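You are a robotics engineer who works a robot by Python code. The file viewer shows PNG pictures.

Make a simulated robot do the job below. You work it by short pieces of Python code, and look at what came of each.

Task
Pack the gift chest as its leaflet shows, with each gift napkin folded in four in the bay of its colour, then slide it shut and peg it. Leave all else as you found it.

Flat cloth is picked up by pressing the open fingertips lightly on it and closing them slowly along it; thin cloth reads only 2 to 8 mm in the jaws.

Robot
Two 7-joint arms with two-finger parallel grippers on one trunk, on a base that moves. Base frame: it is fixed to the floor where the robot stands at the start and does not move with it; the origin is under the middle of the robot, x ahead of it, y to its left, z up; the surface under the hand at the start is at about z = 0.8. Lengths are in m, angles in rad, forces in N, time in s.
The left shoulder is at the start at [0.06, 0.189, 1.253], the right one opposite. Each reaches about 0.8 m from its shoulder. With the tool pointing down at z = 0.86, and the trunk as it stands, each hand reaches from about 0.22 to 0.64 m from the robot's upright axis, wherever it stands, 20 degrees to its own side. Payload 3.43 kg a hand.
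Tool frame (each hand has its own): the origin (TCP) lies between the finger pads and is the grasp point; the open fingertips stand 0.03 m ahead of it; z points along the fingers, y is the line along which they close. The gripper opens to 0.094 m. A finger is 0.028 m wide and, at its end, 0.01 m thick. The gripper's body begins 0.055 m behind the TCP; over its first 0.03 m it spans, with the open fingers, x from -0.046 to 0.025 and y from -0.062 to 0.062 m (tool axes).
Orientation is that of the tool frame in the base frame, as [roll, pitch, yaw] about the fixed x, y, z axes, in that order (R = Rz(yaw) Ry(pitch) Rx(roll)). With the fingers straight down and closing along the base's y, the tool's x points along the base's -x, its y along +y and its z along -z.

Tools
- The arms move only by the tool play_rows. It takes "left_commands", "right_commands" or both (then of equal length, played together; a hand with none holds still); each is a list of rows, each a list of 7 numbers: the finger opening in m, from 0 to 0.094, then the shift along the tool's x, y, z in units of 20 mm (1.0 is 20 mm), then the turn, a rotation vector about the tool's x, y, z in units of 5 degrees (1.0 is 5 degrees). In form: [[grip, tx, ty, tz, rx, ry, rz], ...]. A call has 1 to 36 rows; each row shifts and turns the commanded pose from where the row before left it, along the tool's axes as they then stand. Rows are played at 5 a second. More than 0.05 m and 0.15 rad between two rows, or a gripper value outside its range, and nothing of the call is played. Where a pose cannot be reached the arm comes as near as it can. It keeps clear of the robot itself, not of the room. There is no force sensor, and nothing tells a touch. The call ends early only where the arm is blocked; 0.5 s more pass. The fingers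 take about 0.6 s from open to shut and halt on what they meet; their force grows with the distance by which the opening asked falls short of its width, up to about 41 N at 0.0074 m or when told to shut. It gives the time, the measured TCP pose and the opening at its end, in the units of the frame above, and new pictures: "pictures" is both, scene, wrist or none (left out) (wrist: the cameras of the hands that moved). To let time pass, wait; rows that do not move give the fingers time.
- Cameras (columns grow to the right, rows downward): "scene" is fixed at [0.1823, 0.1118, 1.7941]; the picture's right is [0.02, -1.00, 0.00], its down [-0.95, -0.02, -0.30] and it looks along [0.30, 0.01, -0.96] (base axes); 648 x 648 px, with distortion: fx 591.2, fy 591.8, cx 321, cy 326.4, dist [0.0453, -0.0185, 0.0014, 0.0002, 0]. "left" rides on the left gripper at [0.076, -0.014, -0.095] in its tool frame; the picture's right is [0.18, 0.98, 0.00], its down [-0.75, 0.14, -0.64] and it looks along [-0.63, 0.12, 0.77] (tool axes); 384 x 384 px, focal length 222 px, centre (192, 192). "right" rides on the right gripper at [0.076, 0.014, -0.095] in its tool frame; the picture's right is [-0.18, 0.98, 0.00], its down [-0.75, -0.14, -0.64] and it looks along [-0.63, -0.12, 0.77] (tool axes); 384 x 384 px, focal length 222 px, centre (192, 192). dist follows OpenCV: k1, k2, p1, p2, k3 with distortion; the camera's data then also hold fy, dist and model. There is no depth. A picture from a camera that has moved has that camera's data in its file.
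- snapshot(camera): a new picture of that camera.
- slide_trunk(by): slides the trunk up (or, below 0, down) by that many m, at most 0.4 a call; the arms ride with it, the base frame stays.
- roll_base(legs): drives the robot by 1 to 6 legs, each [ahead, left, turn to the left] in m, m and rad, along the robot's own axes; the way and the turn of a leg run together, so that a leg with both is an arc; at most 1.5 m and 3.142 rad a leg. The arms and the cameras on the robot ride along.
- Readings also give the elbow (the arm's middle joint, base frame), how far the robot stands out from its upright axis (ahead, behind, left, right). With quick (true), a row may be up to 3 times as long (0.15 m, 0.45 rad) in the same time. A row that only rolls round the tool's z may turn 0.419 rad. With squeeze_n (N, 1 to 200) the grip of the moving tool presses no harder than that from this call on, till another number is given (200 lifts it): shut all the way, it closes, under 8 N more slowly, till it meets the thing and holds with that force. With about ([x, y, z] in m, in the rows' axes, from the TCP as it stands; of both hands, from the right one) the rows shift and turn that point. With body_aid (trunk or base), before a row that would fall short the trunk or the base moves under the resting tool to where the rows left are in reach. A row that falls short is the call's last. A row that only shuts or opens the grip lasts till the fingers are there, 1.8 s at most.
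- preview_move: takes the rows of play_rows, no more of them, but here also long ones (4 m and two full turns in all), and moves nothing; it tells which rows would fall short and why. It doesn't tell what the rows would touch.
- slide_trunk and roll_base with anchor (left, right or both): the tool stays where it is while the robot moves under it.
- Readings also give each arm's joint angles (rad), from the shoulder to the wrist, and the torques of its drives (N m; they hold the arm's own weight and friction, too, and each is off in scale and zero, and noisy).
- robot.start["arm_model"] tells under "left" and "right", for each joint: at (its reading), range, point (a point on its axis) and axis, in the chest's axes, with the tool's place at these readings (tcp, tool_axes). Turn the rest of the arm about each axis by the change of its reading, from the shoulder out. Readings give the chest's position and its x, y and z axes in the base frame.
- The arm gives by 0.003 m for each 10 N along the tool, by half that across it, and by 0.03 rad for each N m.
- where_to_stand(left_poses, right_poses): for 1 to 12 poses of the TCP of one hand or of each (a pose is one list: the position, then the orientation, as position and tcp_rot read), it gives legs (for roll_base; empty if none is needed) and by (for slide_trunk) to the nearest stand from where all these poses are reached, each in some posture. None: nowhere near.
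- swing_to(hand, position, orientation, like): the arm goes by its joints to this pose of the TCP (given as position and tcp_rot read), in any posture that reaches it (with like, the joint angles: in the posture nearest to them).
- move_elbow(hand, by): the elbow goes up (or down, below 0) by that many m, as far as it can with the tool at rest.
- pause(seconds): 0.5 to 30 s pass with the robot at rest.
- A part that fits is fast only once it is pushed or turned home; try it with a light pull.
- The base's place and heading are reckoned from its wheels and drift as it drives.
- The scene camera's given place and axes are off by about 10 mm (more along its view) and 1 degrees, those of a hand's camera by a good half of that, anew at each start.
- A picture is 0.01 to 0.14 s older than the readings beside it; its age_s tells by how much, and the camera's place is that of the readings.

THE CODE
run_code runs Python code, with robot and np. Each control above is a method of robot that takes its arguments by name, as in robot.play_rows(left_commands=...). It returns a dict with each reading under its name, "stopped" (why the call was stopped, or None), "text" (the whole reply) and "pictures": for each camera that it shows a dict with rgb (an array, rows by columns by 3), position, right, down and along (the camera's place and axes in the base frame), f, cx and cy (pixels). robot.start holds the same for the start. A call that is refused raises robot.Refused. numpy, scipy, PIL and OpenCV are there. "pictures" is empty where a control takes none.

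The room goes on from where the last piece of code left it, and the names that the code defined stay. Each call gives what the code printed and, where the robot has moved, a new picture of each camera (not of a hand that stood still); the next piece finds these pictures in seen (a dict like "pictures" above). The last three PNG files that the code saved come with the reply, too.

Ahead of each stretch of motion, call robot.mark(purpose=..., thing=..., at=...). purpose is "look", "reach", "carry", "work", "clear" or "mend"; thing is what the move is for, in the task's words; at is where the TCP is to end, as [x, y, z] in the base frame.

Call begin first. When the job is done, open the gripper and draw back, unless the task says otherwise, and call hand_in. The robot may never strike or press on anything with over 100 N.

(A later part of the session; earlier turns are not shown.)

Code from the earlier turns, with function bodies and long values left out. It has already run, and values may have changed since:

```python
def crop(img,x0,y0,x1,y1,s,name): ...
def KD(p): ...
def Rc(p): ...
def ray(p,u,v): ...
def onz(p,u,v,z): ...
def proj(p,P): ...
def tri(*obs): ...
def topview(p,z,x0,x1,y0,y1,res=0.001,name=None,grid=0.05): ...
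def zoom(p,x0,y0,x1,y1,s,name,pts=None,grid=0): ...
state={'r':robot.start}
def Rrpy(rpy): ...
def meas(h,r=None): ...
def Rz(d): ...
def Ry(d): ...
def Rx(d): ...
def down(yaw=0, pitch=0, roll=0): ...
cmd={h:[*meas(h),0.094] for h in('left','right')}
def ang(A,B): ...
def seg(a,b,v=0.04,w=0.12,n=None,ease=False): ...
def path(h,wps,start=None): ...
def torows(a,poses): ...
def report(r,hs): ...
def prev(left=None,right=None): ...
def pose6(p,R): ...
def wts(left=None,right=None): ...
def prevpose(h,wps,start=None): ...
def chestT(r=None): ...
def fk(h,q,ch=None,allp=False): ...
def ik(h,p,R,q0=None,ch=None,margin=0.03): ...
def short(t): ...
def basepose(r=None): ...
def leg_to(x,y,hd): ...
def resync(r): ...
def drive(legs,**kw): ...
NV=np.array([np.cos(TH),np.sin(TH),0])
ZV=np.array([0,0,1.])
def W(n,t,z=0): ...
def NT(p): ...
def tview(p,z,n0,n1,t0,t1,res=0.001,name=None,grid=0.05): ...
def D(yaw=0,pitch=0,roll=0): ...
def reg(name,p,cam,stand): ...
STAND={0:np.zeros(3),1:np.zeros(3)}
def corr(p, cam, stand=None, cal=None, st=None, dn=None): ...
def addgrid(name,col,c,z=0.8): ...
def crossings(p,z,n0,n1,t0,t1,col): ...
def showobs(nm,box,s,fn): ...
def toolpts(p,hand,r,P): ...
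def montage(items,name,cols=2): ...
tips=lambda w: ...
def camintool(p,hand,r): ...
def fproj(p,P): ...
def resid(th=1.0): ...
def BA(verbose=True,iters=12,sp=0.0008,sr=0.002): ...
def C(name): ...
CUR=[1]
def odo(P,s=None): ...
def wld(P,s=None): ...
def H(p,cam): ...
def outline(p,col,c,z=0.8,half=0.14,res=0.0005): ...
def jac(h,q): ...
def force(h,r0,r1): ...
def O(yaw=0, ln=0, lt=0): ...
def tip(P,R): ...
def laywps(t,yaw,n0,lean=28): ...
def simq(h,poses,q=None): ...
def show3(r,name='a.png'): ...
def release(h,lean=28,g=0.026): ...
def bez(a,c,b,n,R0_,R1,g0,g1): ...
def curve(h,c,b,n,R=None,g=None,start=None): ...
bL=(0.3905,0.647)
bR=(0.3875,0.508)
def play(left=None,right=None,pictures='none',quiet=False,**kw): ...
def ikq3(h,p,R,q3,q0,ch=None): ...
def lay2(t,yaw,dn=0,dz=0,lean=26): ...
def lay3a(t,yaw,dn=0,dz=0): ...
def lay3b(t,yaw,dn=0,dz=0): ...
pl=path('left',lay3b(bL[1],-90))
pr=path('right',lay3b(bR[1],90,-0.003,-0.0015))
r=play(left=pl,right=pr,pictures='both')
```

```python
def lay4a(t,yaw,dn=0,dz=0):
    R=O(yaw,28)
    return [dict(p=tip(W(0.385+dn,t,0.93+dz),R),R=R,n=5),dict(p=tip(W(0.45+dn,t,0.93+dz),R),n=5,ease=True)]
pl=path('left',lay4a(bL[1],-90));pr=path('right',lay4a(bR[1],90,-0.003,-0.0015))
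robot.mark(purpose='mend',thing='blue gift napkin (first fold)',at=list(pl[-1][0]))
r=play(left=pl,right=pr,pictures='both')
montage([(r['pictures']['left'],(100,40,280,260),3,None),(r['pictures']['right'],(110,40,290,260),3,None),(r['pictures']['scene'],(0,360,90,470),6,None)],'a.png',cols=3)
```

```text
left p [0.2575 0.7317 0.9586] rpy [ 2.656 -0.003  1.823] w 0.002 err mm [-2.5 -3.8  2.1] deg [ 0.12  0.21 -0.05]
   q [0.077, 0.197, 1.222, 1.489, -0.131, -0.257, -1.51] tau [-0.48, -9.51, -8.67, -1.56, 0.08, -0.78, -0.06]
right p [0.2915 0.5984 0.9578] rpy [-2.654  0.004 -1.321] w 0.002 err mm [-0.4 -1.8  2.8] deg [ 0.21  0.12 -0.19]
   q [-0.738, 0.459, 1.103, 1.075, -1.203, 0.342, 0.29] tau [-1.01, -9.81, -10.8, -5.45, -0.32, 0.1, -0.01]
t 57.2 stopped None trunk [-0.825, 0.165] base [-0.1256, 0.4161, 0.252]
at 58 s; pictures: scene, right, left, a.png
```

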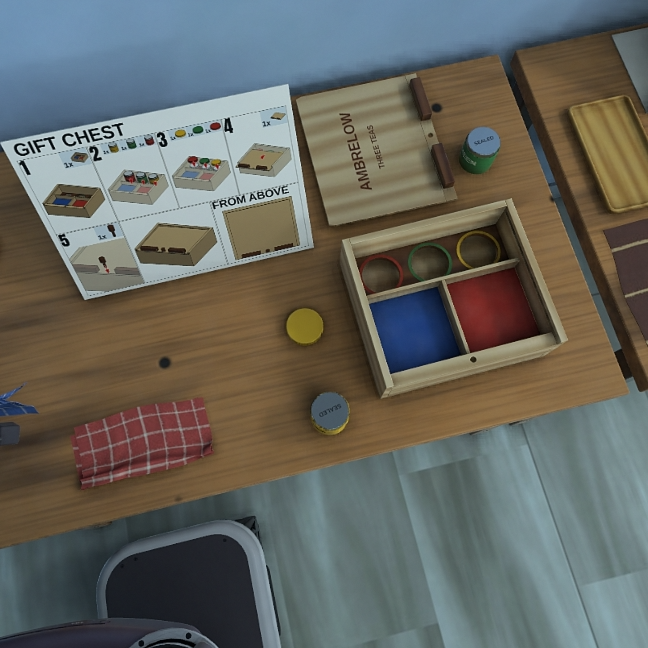

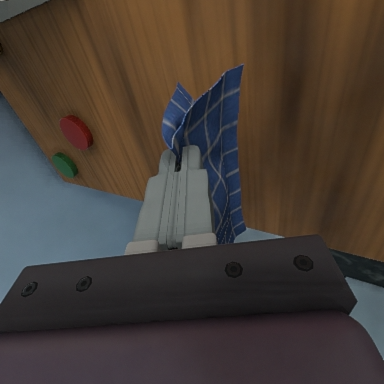

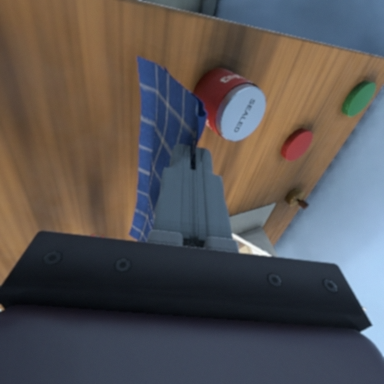

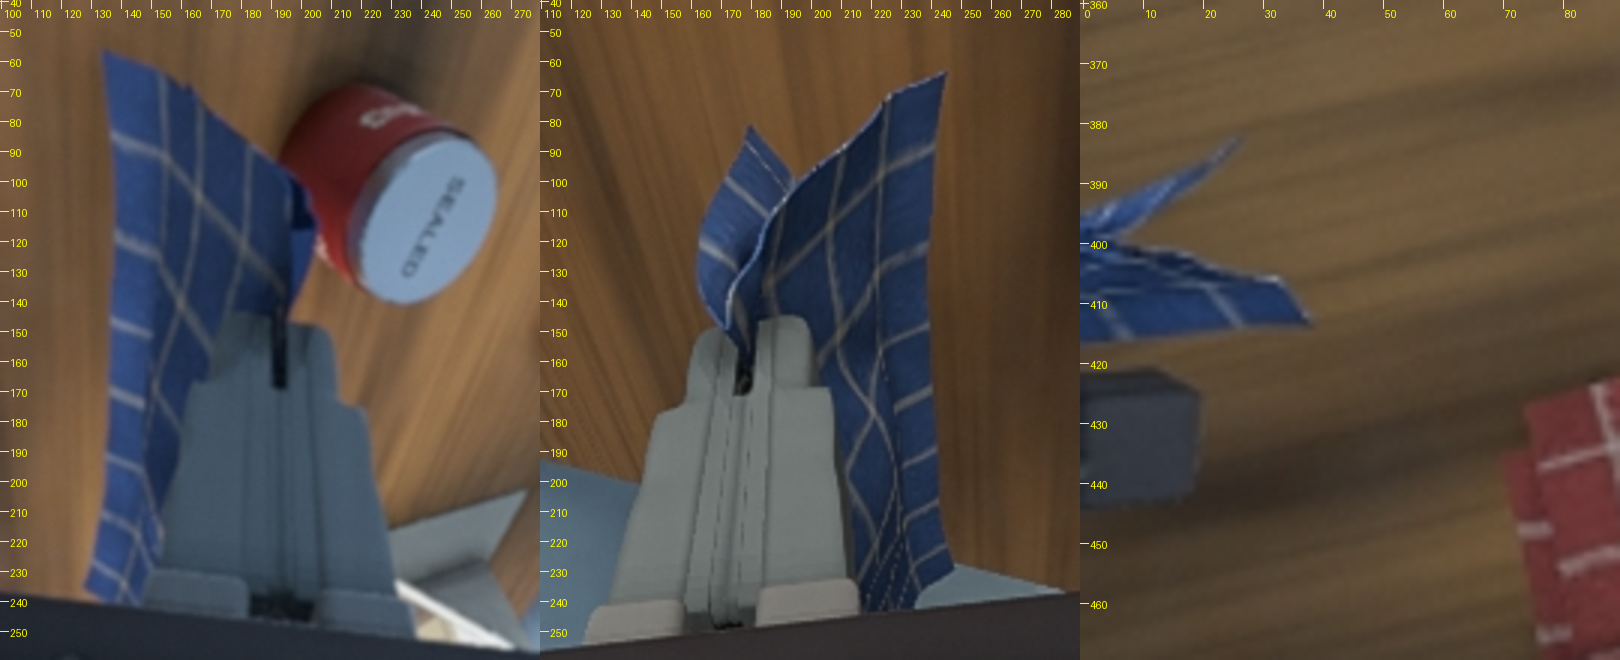

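```python
pL=H(r['pictures']['left'],'L');pR=H(r['pictures']['right'],'R')
def Sodo(p,s=None):
    s=CUR[0] if s is None else s
    q=corr(p,'S');A=Rz(np.degrees(STAND[s][2]));q['position']=odo(q['position'],s)
    for k in('right','down','along'): q[k]=A.T@q[k]
    return q
pS=Sodo(r['pictures']['scene'])
for nm,o in dict(nearL=[(pL,134,56),(pR,247,228)],nearR=[(pR,245,63),(pL,127,235),(pS,38,413.3)],kinkR=[(pR,226,71),(pS,32.5,406)],farR=[(pR,180,81),(pS,26.5,382)]).items():
    P,e=tri(*o);print(nm,NT(P),e)
for h in cmd: p,R=meas(h);print(h,NT(p+0.03*R[:,2]))
```

```text
nearL [0.4396 0.6843 0.8276] [0.0002, 0.0002]
nearR [0.4308 0.4686 0.841 ] [0.0005, 0.0002, 0.0005]
kinkR [0.4402 0.4688 0.8583] [0.0003, 0.0003]
farR [0.4801 0.4727 0.8621] [0.0005, 0.0005]
left [0.4465 0.644  0.9321]
right [0.4461 0.5064 0.9313]
at 58 s; pictures: none, as the robot has not moved
```

```python
def lay5(t,yaw,dn=0,dz=0):
    R=O(yaw,28)
    return [dict(p=tip(W(0.475+dn,t,0.912+dz),R),R=R,n=3),dict(n=1),dict(p=tip(W(0.385+dn,t,0.884+dz),R),n=3),dict(p=tip(W(0.362+dn,t,0.872+dz),R),n=1)]
pl=path('left',lay5(bL[1],-90));pr=path('right',lay5(bR[1],90,-0.003,-0.004))
robot.mark(purpose='work',thing='blue gift napkin (first fold)',at=list(tip(W(0.31,bL[1],0.811),O(-90,28))))
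r=play(left=pl,right=pr,pictures='both')
montage([(r['pictures']['left'],(140,50,290,200),4,None),(r['pictures']['right'],(90,50,240,200),4,None),(r['pictures']['scene'],(0,390,100,490),6,None)],'a.png',cols=2)
```

```text
left p [0.1718 0.7106 0.8967] rpy [ 2.656 -0.001  1.823] w 0.002 err mm [-3.  -2.9 -1.8] deg [ 0.01  0.19 -0.05]
   q [0.113, 0.262, 1.44, 1.536, -0.091, -0.583, -1.593] tau [-0.98, -7.8, -7.22, -0.14, 0.08, -0.62, -0.06]
right p [0.2039 0.5757 0.8966] rpy [-2.654  0.002 -1.321] w 0.002 err mm [-2.8 -2.5  2.1] deg [ 0.1   0.09 -0.19]
   q [-0.92, 0.387, 1.485, 0.909, -1.459, 0.384, 0.738] tau [-0.71, -9.13, -9.28, -4.17, -0.25, 0.2, -0.07]
t 59.9 stopped None trunk [-0.825, 0.165] base [-0.1256, 0.4161, 0.252]
at 60 s; pictures: scene, right, left, a.png
```

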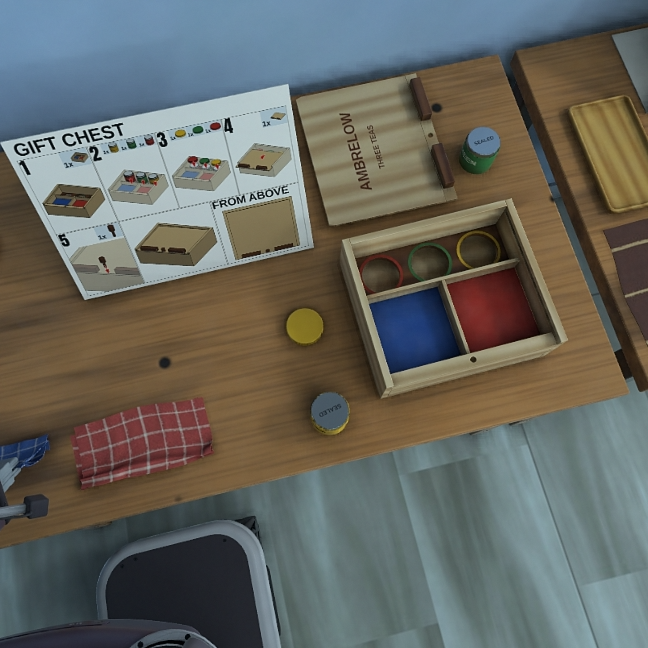

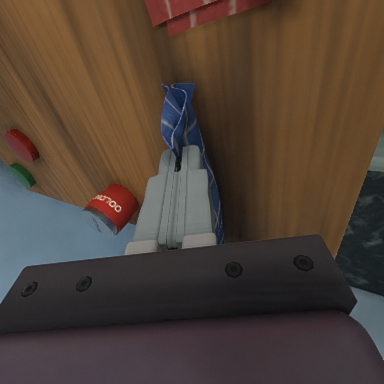

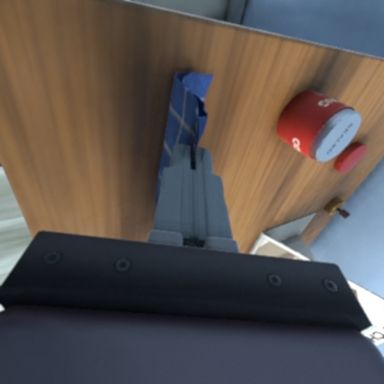

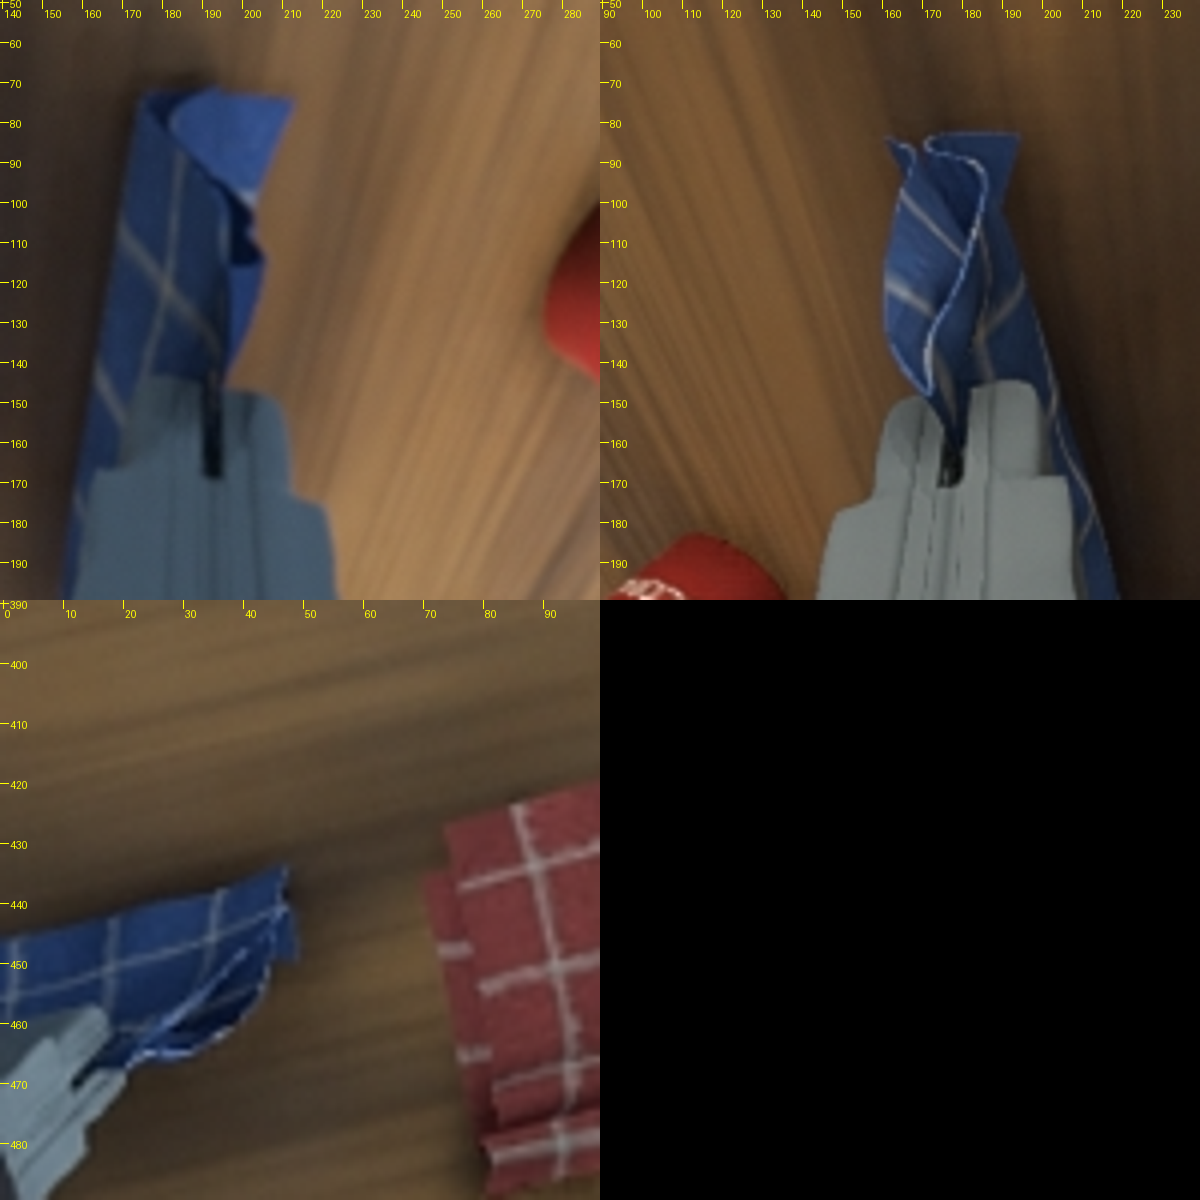

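```python
pl=path('left',[dict(p=cmd['left'][0]+W(-0.004,0,0.006),n=3)]);pr=path('right',[dict(p=cmd['right'][0]+W(-0.004,0.002,0.027),n=3)])
r=play(left=pl,right=pr,pictures='both')
montage([(r['pictures']['left'],(120,50,270,200),4,None),(r['pictures']['right'],(110,50,260,200),4,None),(r['pictures']['scene'],(0,400,100,500),6,None)],'a.png',cols=2)
```

```text
left p [0.1704 0.7097 0.9032] rpy [ 2.656 -0.003  1.823] w 0.002 err mm [-0.6 -2.8 -1.3] deg [ 0.12  0.21 -0.05]
   q [0.113, 0.232, 1.436, 1.567, -0.093, -0.583, -1.593] tau [-0.57, -7.5, -7.02, -0.11, 0.11, -0.7, -0.07]
right p [0.2    0.5767 0.9243] rpy [-2.654  0.005 -1.319] w 0.002 err mm [-2.4 -2.4  2.8] deg [ 0.26  0.13 -0.07]
   q [-0.93, 0.291, 1.445, 1.025, -1.4, 0.391, 0.686] tau [-0.84, -7.99, -9.57, -4.25, -0.29, 0.31, -0.09]
t 61.0 stopped None trunk [-0.825, 0.165] base [-0.1256, 0.4161, 0.252]
at 61 s; pictures: scene, right, left, a.png
```

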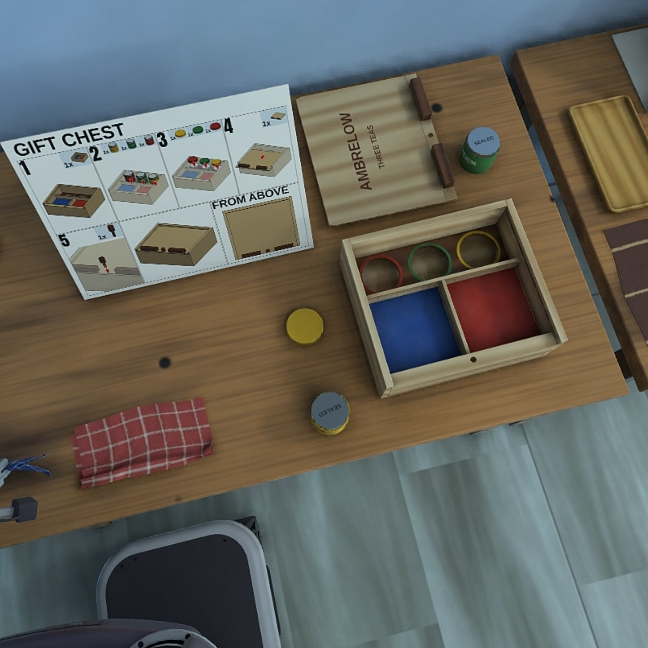

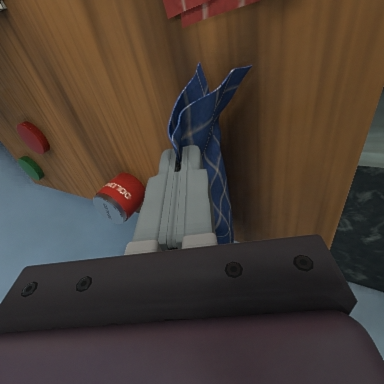

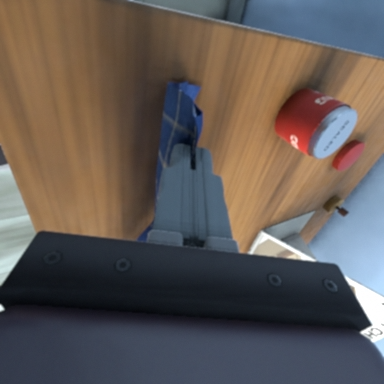

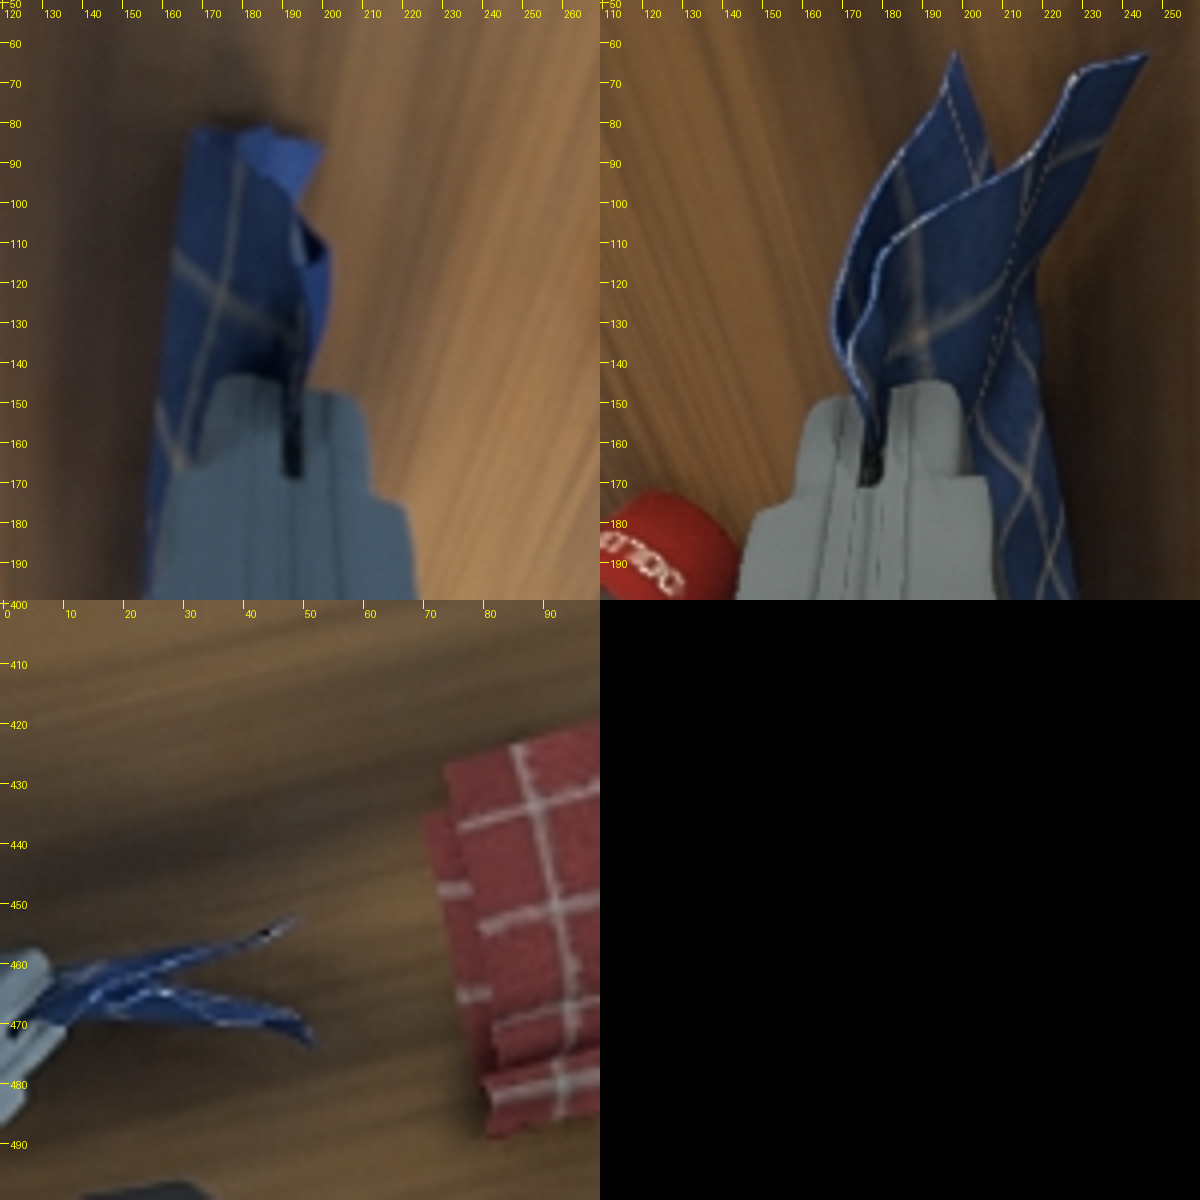

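```python
RL=O(-90,28);RR=O(90,28)
pl=path('left',[dict(p=tip(W(0.335,0.645,0.84),RL),n=4),dict(p=tip(W(0.322,0.644,0.83),RL),n=2)])
pr=path('right',[dict(p=tip(W(0.335,0.517,0.886),RR),n=4),dict(p=tip(W(0.308,0.513,0.868),RR),n=2)])
r=play(left=pl,right=pr,pictures='both')
montage([(r['pictures']['left'],(140,50,290,200),4,None),(r['pictures']['right'],(90,50,240,200),4,None),(r['pictures']['scene'],(0,420,100,520),6,None)],'a.png',cols=2)
```

```text
left p [0.1355 0.6992 0.8557] rpy [ 2.656 -0.001  1.823] w 0.002 err mm [-1.4 -1.4 -0.8] deg [ 0.01  0.19 -0.05]
   q [0.127, 0.475, 1.452, 1.504, -0.082, -0.778, -1.623] tau [-0.82, -8.07, -5.52, 1.19, 0.14, -0.6, -0.04]
right p [0.1559 0.5688 0.8981] rpy [-2.653  0.004 -1.32 ] w 0.002 err mm [-0.2 -1.5  3.6] deg [ 0.22  0.06 -0.13]
   q [-1.056, 0.332, 1.504, 1.011, -1.491, 0.421, 0.915] tau [-1.15, -8.09, -8.69, -4.07, -0.25, 0.28, -0.06]
t 63.2 stopped None trunk [-0.825, 0.165] base [-0.1256, 0.4161, 0.252]
at 63 s; pictures: scene, right, left, a.png
```

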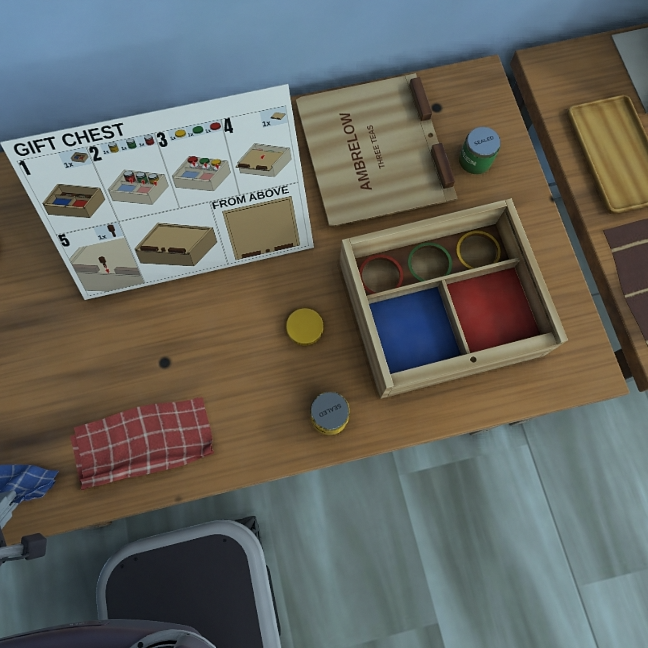

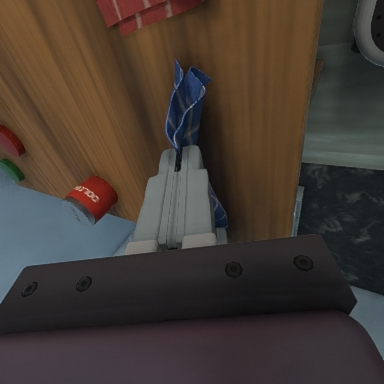

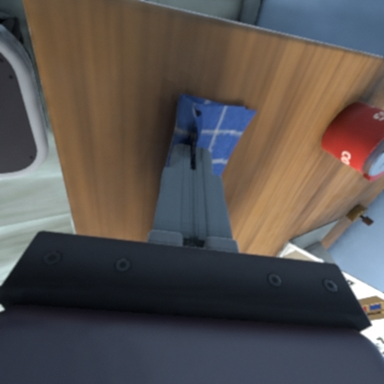

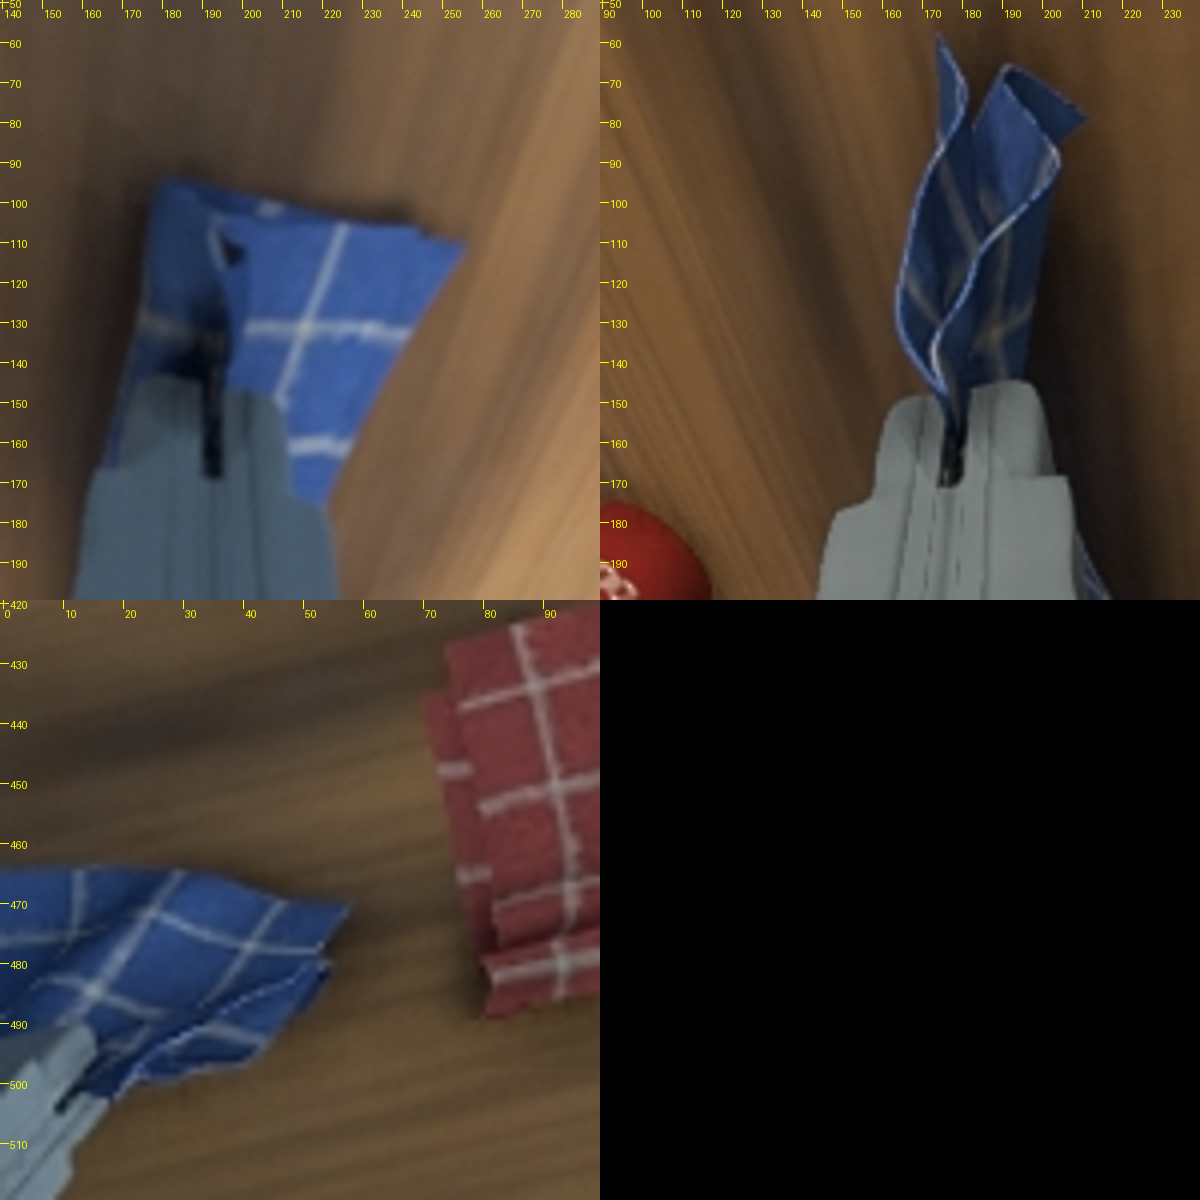

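```python
pl=path('left',[dict(p=tip(W(0.303,0.645,0.818),RL),n=3),dict(p=tip(W(0.285,0.646,0.812),RL),n=3)])
pr=path('right',[dict(p=tip(W(0.29,0.510,0.836),RR),n=3),dict(p=tip(W(0.277,0.508,0.809),RR),n=3)])
prev(left=pl,right=pr)
r=play(left=pl,right=pr,pictures='both')
montage([(r['pictures']['left'],(140,50,310,220),4,None),(r['pictures']['right'],(70,50,240,220),4,None),(r['pictures']['scene'],(0,430,100,540),6,None)],'a.png',cols=2)
```

```text
right hand would fall short: row 3, 4, 5, 6 (row 3: the arm would meet the robot's body; short by 0.013 m and 0.0 rad; the last pose is in reach with the trunk moved by -0.2 m; with body_aid the robot looks for a place from which the rows are in reach)
ENDED EARLY stopped in row 3 (right hand): the arm was blocked; the commanded pose is now the measured one [('right hand out of reach, approached as far as the arm can', "row 3 (row 3: the arm would meet the robot's body; short by 0.012 m and 0.0 rad)")]
left p [0.1256 0.6969 0.8496] rpy [ 2.655 -0.001  1.825] w 0.002 err mm [0. 0. 0.] deg [0. 0. 0.]
   q [0.134, 0.499, 1.475, 1.489, -0.084, -0.81, -1.632] tau [-0.61, -7.9, -5.21, 1.22, -0.01, -0.68, 0.0]
right p [0.1482 0.5674 0.8839] rpy [-2.653  0.006 -1.323] w 0.002 err mm [0. 0. 0.] deg [0. 0. 0.]
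   q [-1.079, 0.379, 1.536, 0.949, -1.504, 0.426, 0.956] tau [-0.92, -8.58, -8.3, -4.27, -0.31, 0.28, -0.02]
t 64.8 stopped stopped in row 3 (right hand): the arm was blocked; the commanded pose is now the measured one trunk [-0.826, 0.164] base [-0.1256, 0.4161, 0.252]
at 65 s; pictures: scene, right, left, a.png
```

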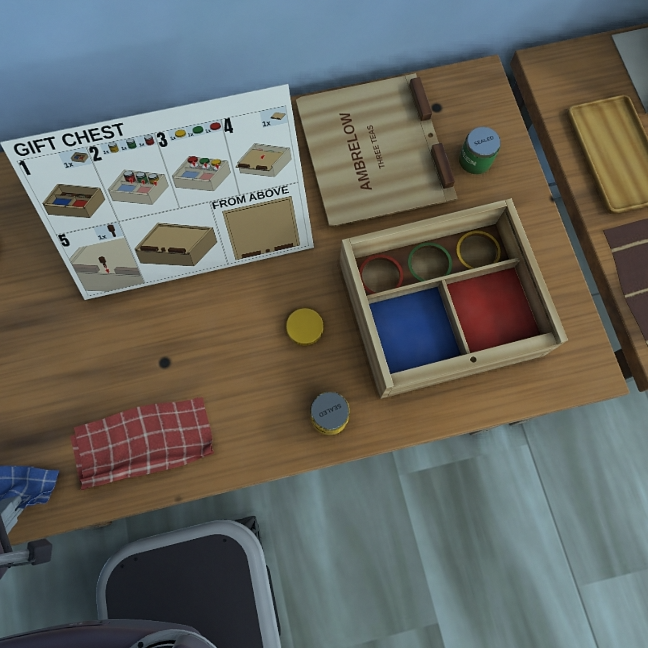

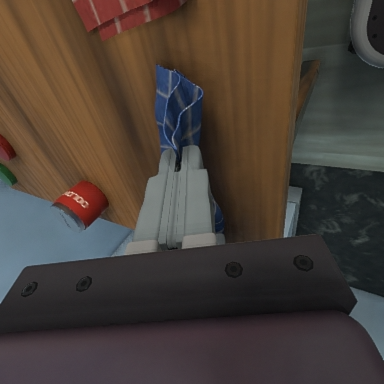

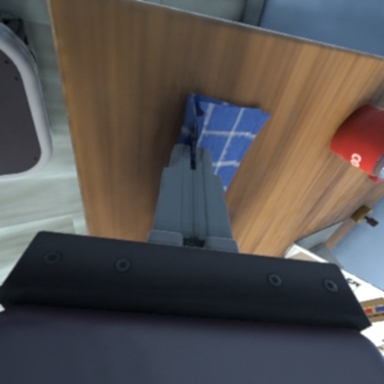

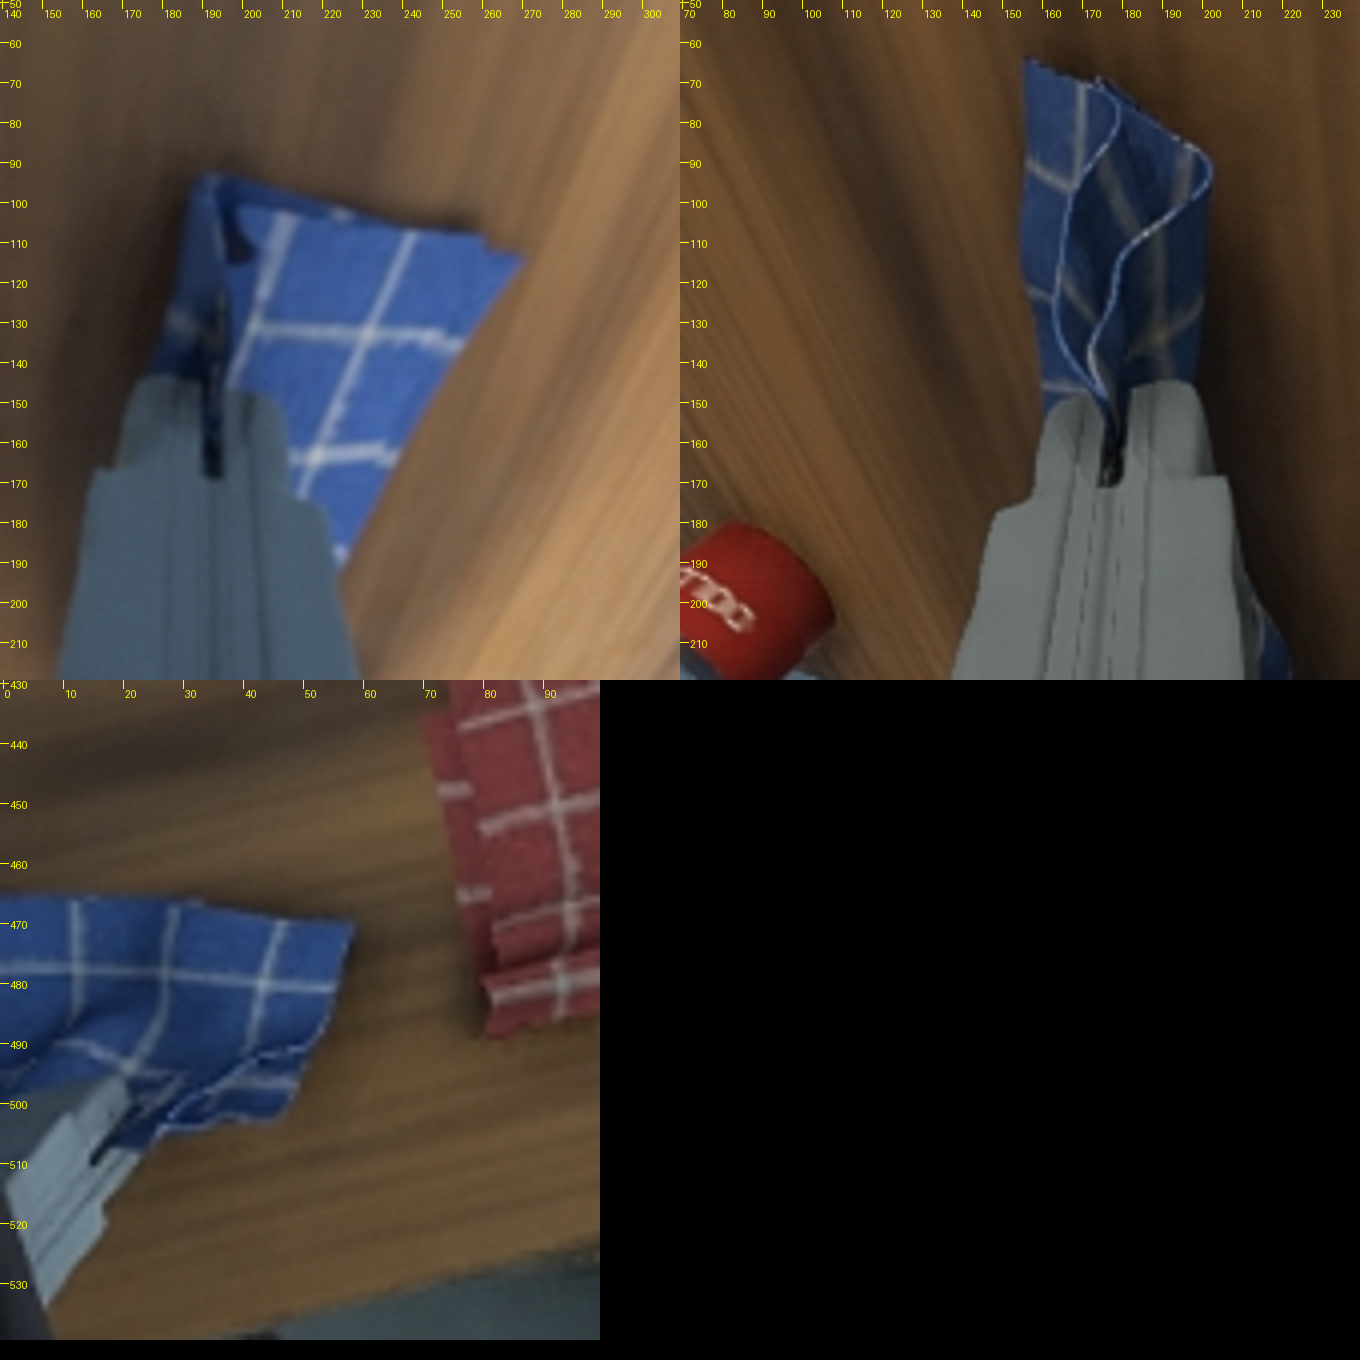

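```python
def ok(left=None,right=None): return 'every row' in prev(left=left,right=right)['text']
for h in cmd: print(h,NT(cmd[h][0]+0.03*cmd[h][1][:,2]))
for ln in(22,18,14):
    RR=O(90,ln)
    pl=path('left',[dict(p=tip(W(0.297,0.645,0.816),RL),n=3),dict(p=tip(W(0.283,0.646,0.812),RL),n=3)])
    pr=path('right',[dict(p=tip(W(0.286,0.509,0.835),O(90,ln+2)),R=O(90,ln+2),n=3),dict(p=tip(W(0.275,0.507,0.81),RR),R=RR,n=3)])
    print(ln)
    if ok(pl,pr): break
```

```text
left [0.3101 0.6433 0.8231]
right [0.2996 0.5123 0.8574]
22
every row is in reach
at 65 s; pictures: scene
```

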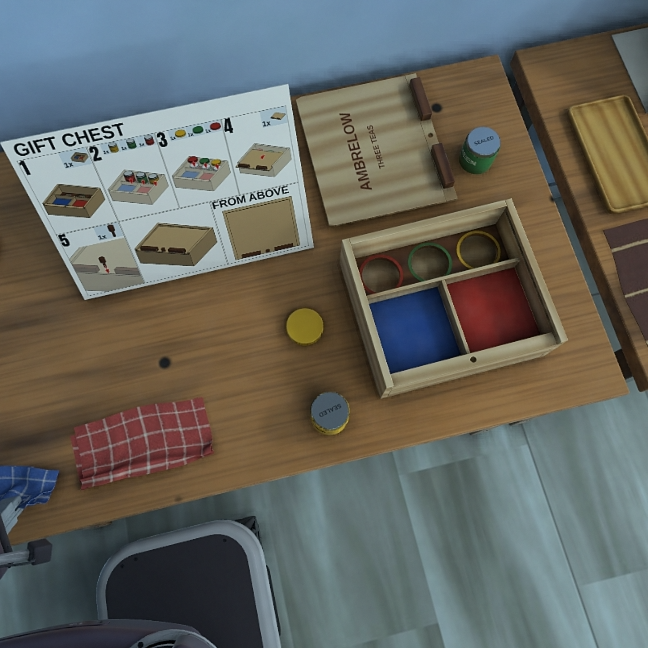

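```python
RR=O(90,20)
pr=path('right',[dict(p=tip(W(0.286,0.509,0.835),O(90,22)),R=O(90,22),n=3),dict(p=tip(W(0.275,0.507,0.81),RR),R=RR,n=3)])
if ok(pl,pr):
    r=play(left=pl,right=pr,pictures='both')
    montage([(r['pictures']['left'],(140,50,310,220),4,None),(r['pictures']['right'],(70,50,240,220),4,None),(r['pictures']['scene'],(0,430,100,540),6,None)],'a.png',cols=2)
```

```text
every row is in reach
left p [0.0985 0.6916 0.839 ] rpy [ 2.655 -0.001  1.825] w 0.002 err mm [-0.1 -1.2  0.5] deg [0. 0. 0.]
   q [0.175, 0.6, 1.475, 1.503, -0.099, -0.922, -1.665] tau [-0.17, -7.65, -4.14, 1.84, -0.07, -0.66, -0.05]
right p [0.1303 0.5581 0.8392] rpy [-2.788  0.003 -1.319] w 0.002 err mm [0.9 1.  1. ] deg [ 0.23 -0.21 -0.07]
   q [-1.056, 0.578, 1.445, 0.92, -1.52, 0.305, 0.974] tau [-0.34, -8.52, -7.63, -3.59, -0.24, 0.17, -0.08]
t 66.4 stopped None trunk [-0.826, 0.164] base [-0.1256, 0.4161, 0.252]
at 66 s; pictures: scene, right, left, a.png
```

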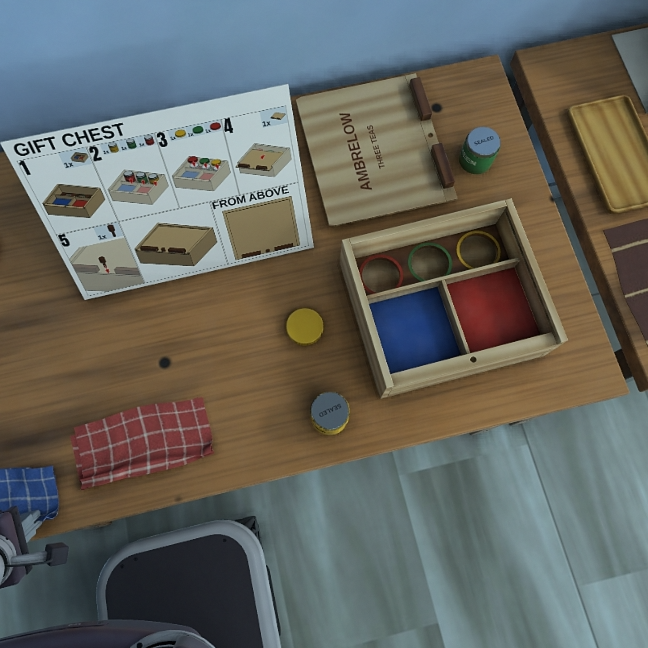

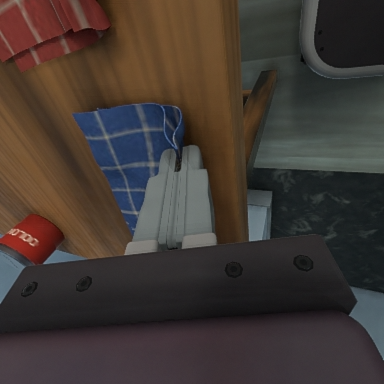

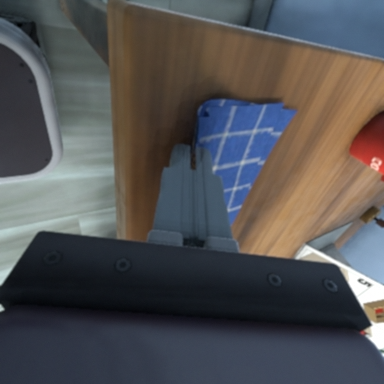

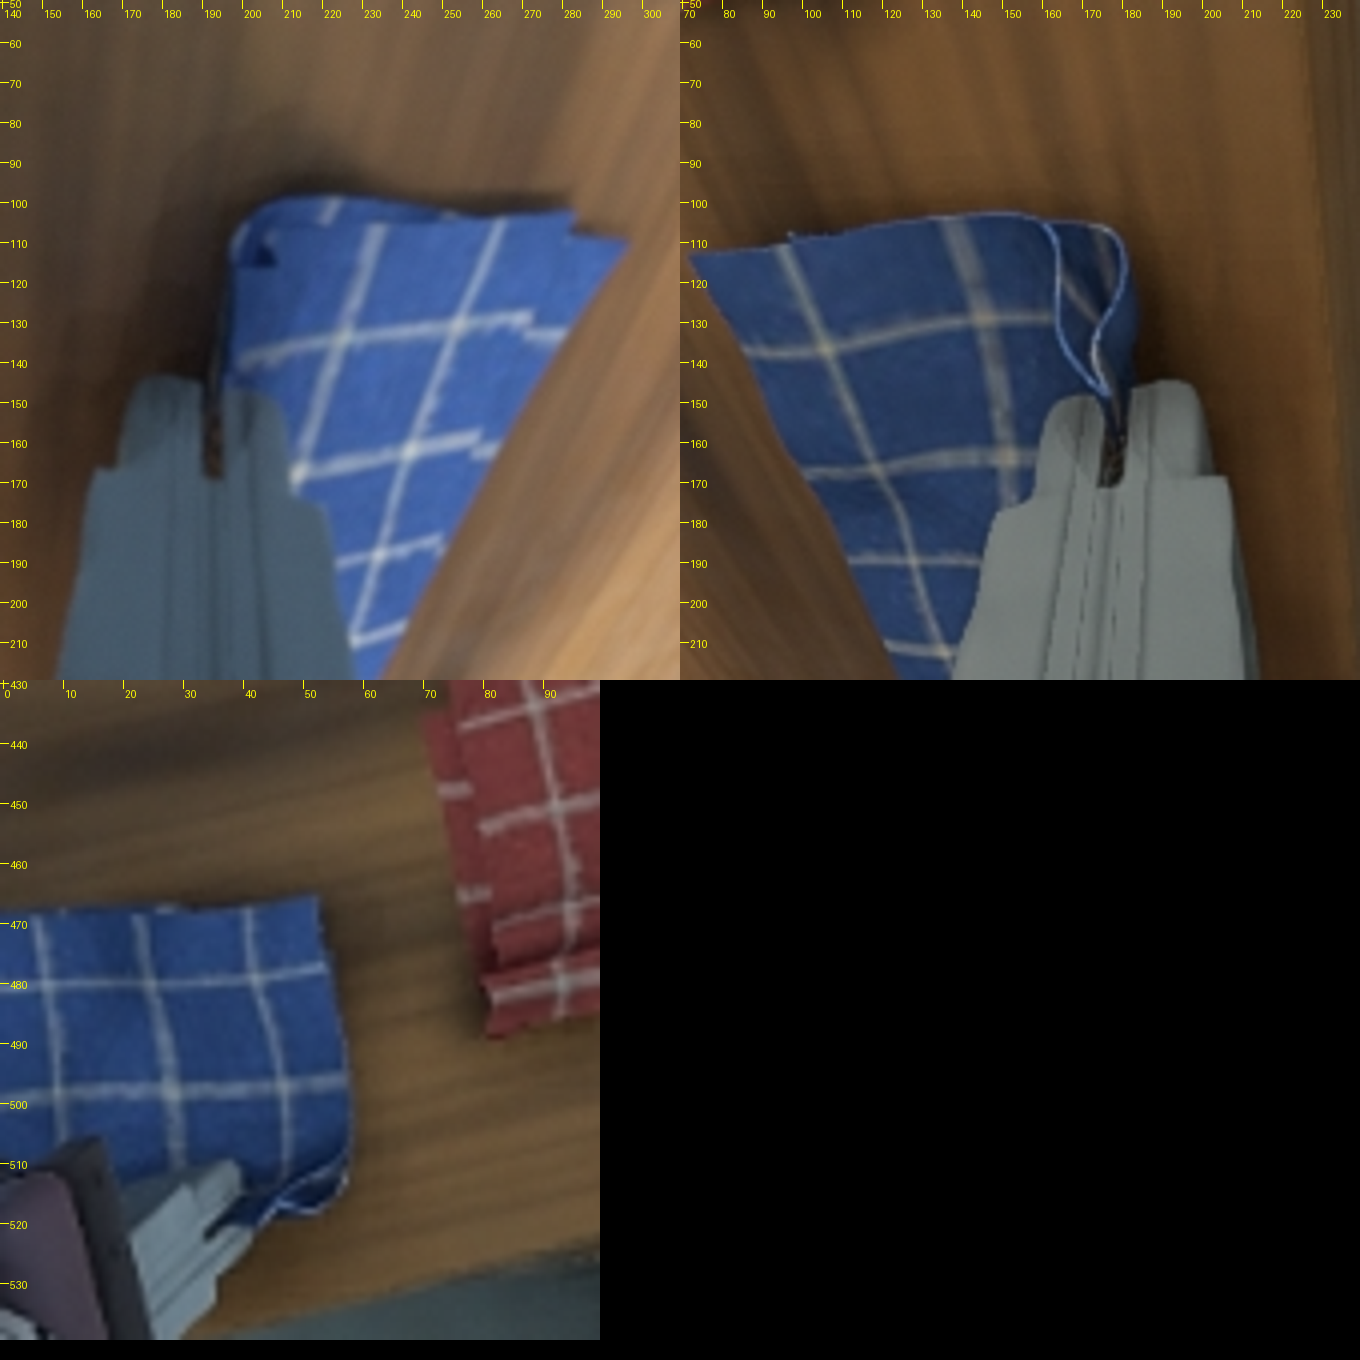

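```python
def release(h,lean=28,g=0.026,back=0.012):
    p,R,_=cmd[h];u=NV*np.cos(np.radians(lean))+ZV*np.sin(np.radians(lean))
    p1=p+u*(g/2-0.001);p2=p1-R[:,2]*0.035-NV*back
    return [dict(p=p1,g=g,n=3),dict(n=1),dict(p=p2,n=4)]
pl=path('left',release('left',28,back=0.008)+[dict(p=W(0.31,0.635,0.93),R=O(-60,8),g=0.05,n=6),dict(p=W(0.315,0.578,0.93),R=O(0),n=8,ease=False)])
pr=path('right',release('right',20,back=0.004)+[dict(p=W(0.31,0.45,0.93),R=O(60,4),g=0.05,n=6),dict(p=W(0.355,0.322,0.93),R=O(0),n=8)])
if ok(pl,pr):
    robot.mark(purpose='reach',thing='gift napkins (second fold)',at=list(W(0.315,0.578,0.83)))
    r=play(left=pl,right=pr,pictures='both')
    L7=r['pictures']['left'];R7=r['pictures']['right']
    tview(H(L7,'L'),0.803,0.22,0.42,0.44,0.72,0.0003,'a.png',grid=0.02)
    tview(H(R7,'R'),0.803,0.26,0.46,0.18,0.46,0.0003,'b.png',grid=0.02)
```

```text
left hand would fall short: row 7, 8 (row 7: the arm would meet the robot's body; short by 0.01 m and 0.0 rad; another posture of the arm reaches the last pose; with body_aid the robot looks for a place from which the rows are in reach)
at 66 s; pictures: scene
```

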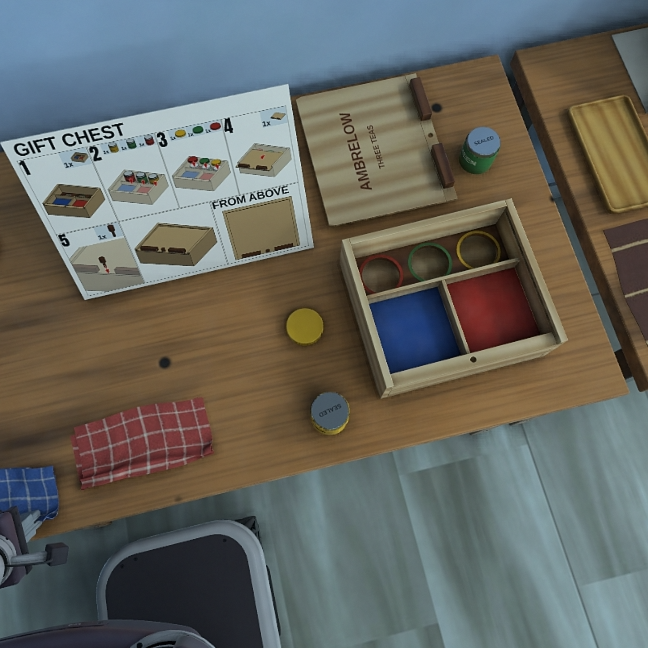

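```python
def release2(h,yaw,lean,lean2,g=0.026,back=0.008):
    p,R,_=cmd[h];u=NV*np.cos(np.radians(lean))+ZV*np.sin(np.radians(lean))
    p1=p+u*(g/2-0.001);R2=O(yaw,lean2);p2=tip(p1+0.03*R[:,2]-R[:,2]*0.035-NV*back,R2)
    return [dict(p=p1,g=g,n=3),dict(n=1),dict(p=p2,R=R2,n=4)]
pl=path('left',release2('left',-90,28,19)+[dict(p=W(0.31,0.635,0.93),R=O(-60,4),g=0.05,n=6),dict(p=W(0.315,0.578,0.93),R=O(0),n=8,ease=False)])
pr=path('right',release2('right',90,20,13)+[dict(p=W(0.31,0.45,0.93),R=O(60,2),g=0.05,n=6),dict(p=W(0.355,0.322,0.93),R=O(0),n=8)])
if ok(pl,pr):
    robot.mark(purpose='reach',thing='gift napkins (second fold)',at=list(W(0.315,0.578,0.83)))
    r=play(left=pl,right=pr,pictures='both')
    if r['ok']:
        L7=r['pictures']['left'];R7=r['pictures']['right']
        tview(H(L7,'L'),0.803,0.22,0.42,0.44,0.72,0.0003,'a.png',grid=0.02)
        tview(H(R7,'R'),0.803,0.26,0.46,0.18,0.46,0.0003,'b.png',grid=0.02)
```

```text
every row is in reach
left p [0.1628 0.6382 0.9309] rpy [ 3.137  0.    -2.895] w 0.05 err mm [ 2.6 -0.3  0.9] deg [ 0.25  0.07 -0.37]
   q [-0.162, 0.499, 0.789, 1.855, 0.583, -0.007, -0.424] tau [-0.26, -10.02, -7.09, -0.29, -0.03, -0.08, -0.06]
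right p [0.2645 0.4013 0.9281] rpy [ 3.137  0.008 -2.89 ] w 0.05 err mm [ 1.4  0.7 -1.9] deg [ 0.37 -0.38 -0.08]
   q [-0.25, 0.925, 0.105, 2.103, -0.532, 0.0, 0.782] tau [-0.94, -10.39, -6.89, -2.03, -0.14, -0.06, -0.09]
t 71.7 stopped None trunk [-0.826, 0.164] base [-0.1256, 0.4161, 0.252]
at 72 s; pictures: scene, right, left, a.png, b.png
```

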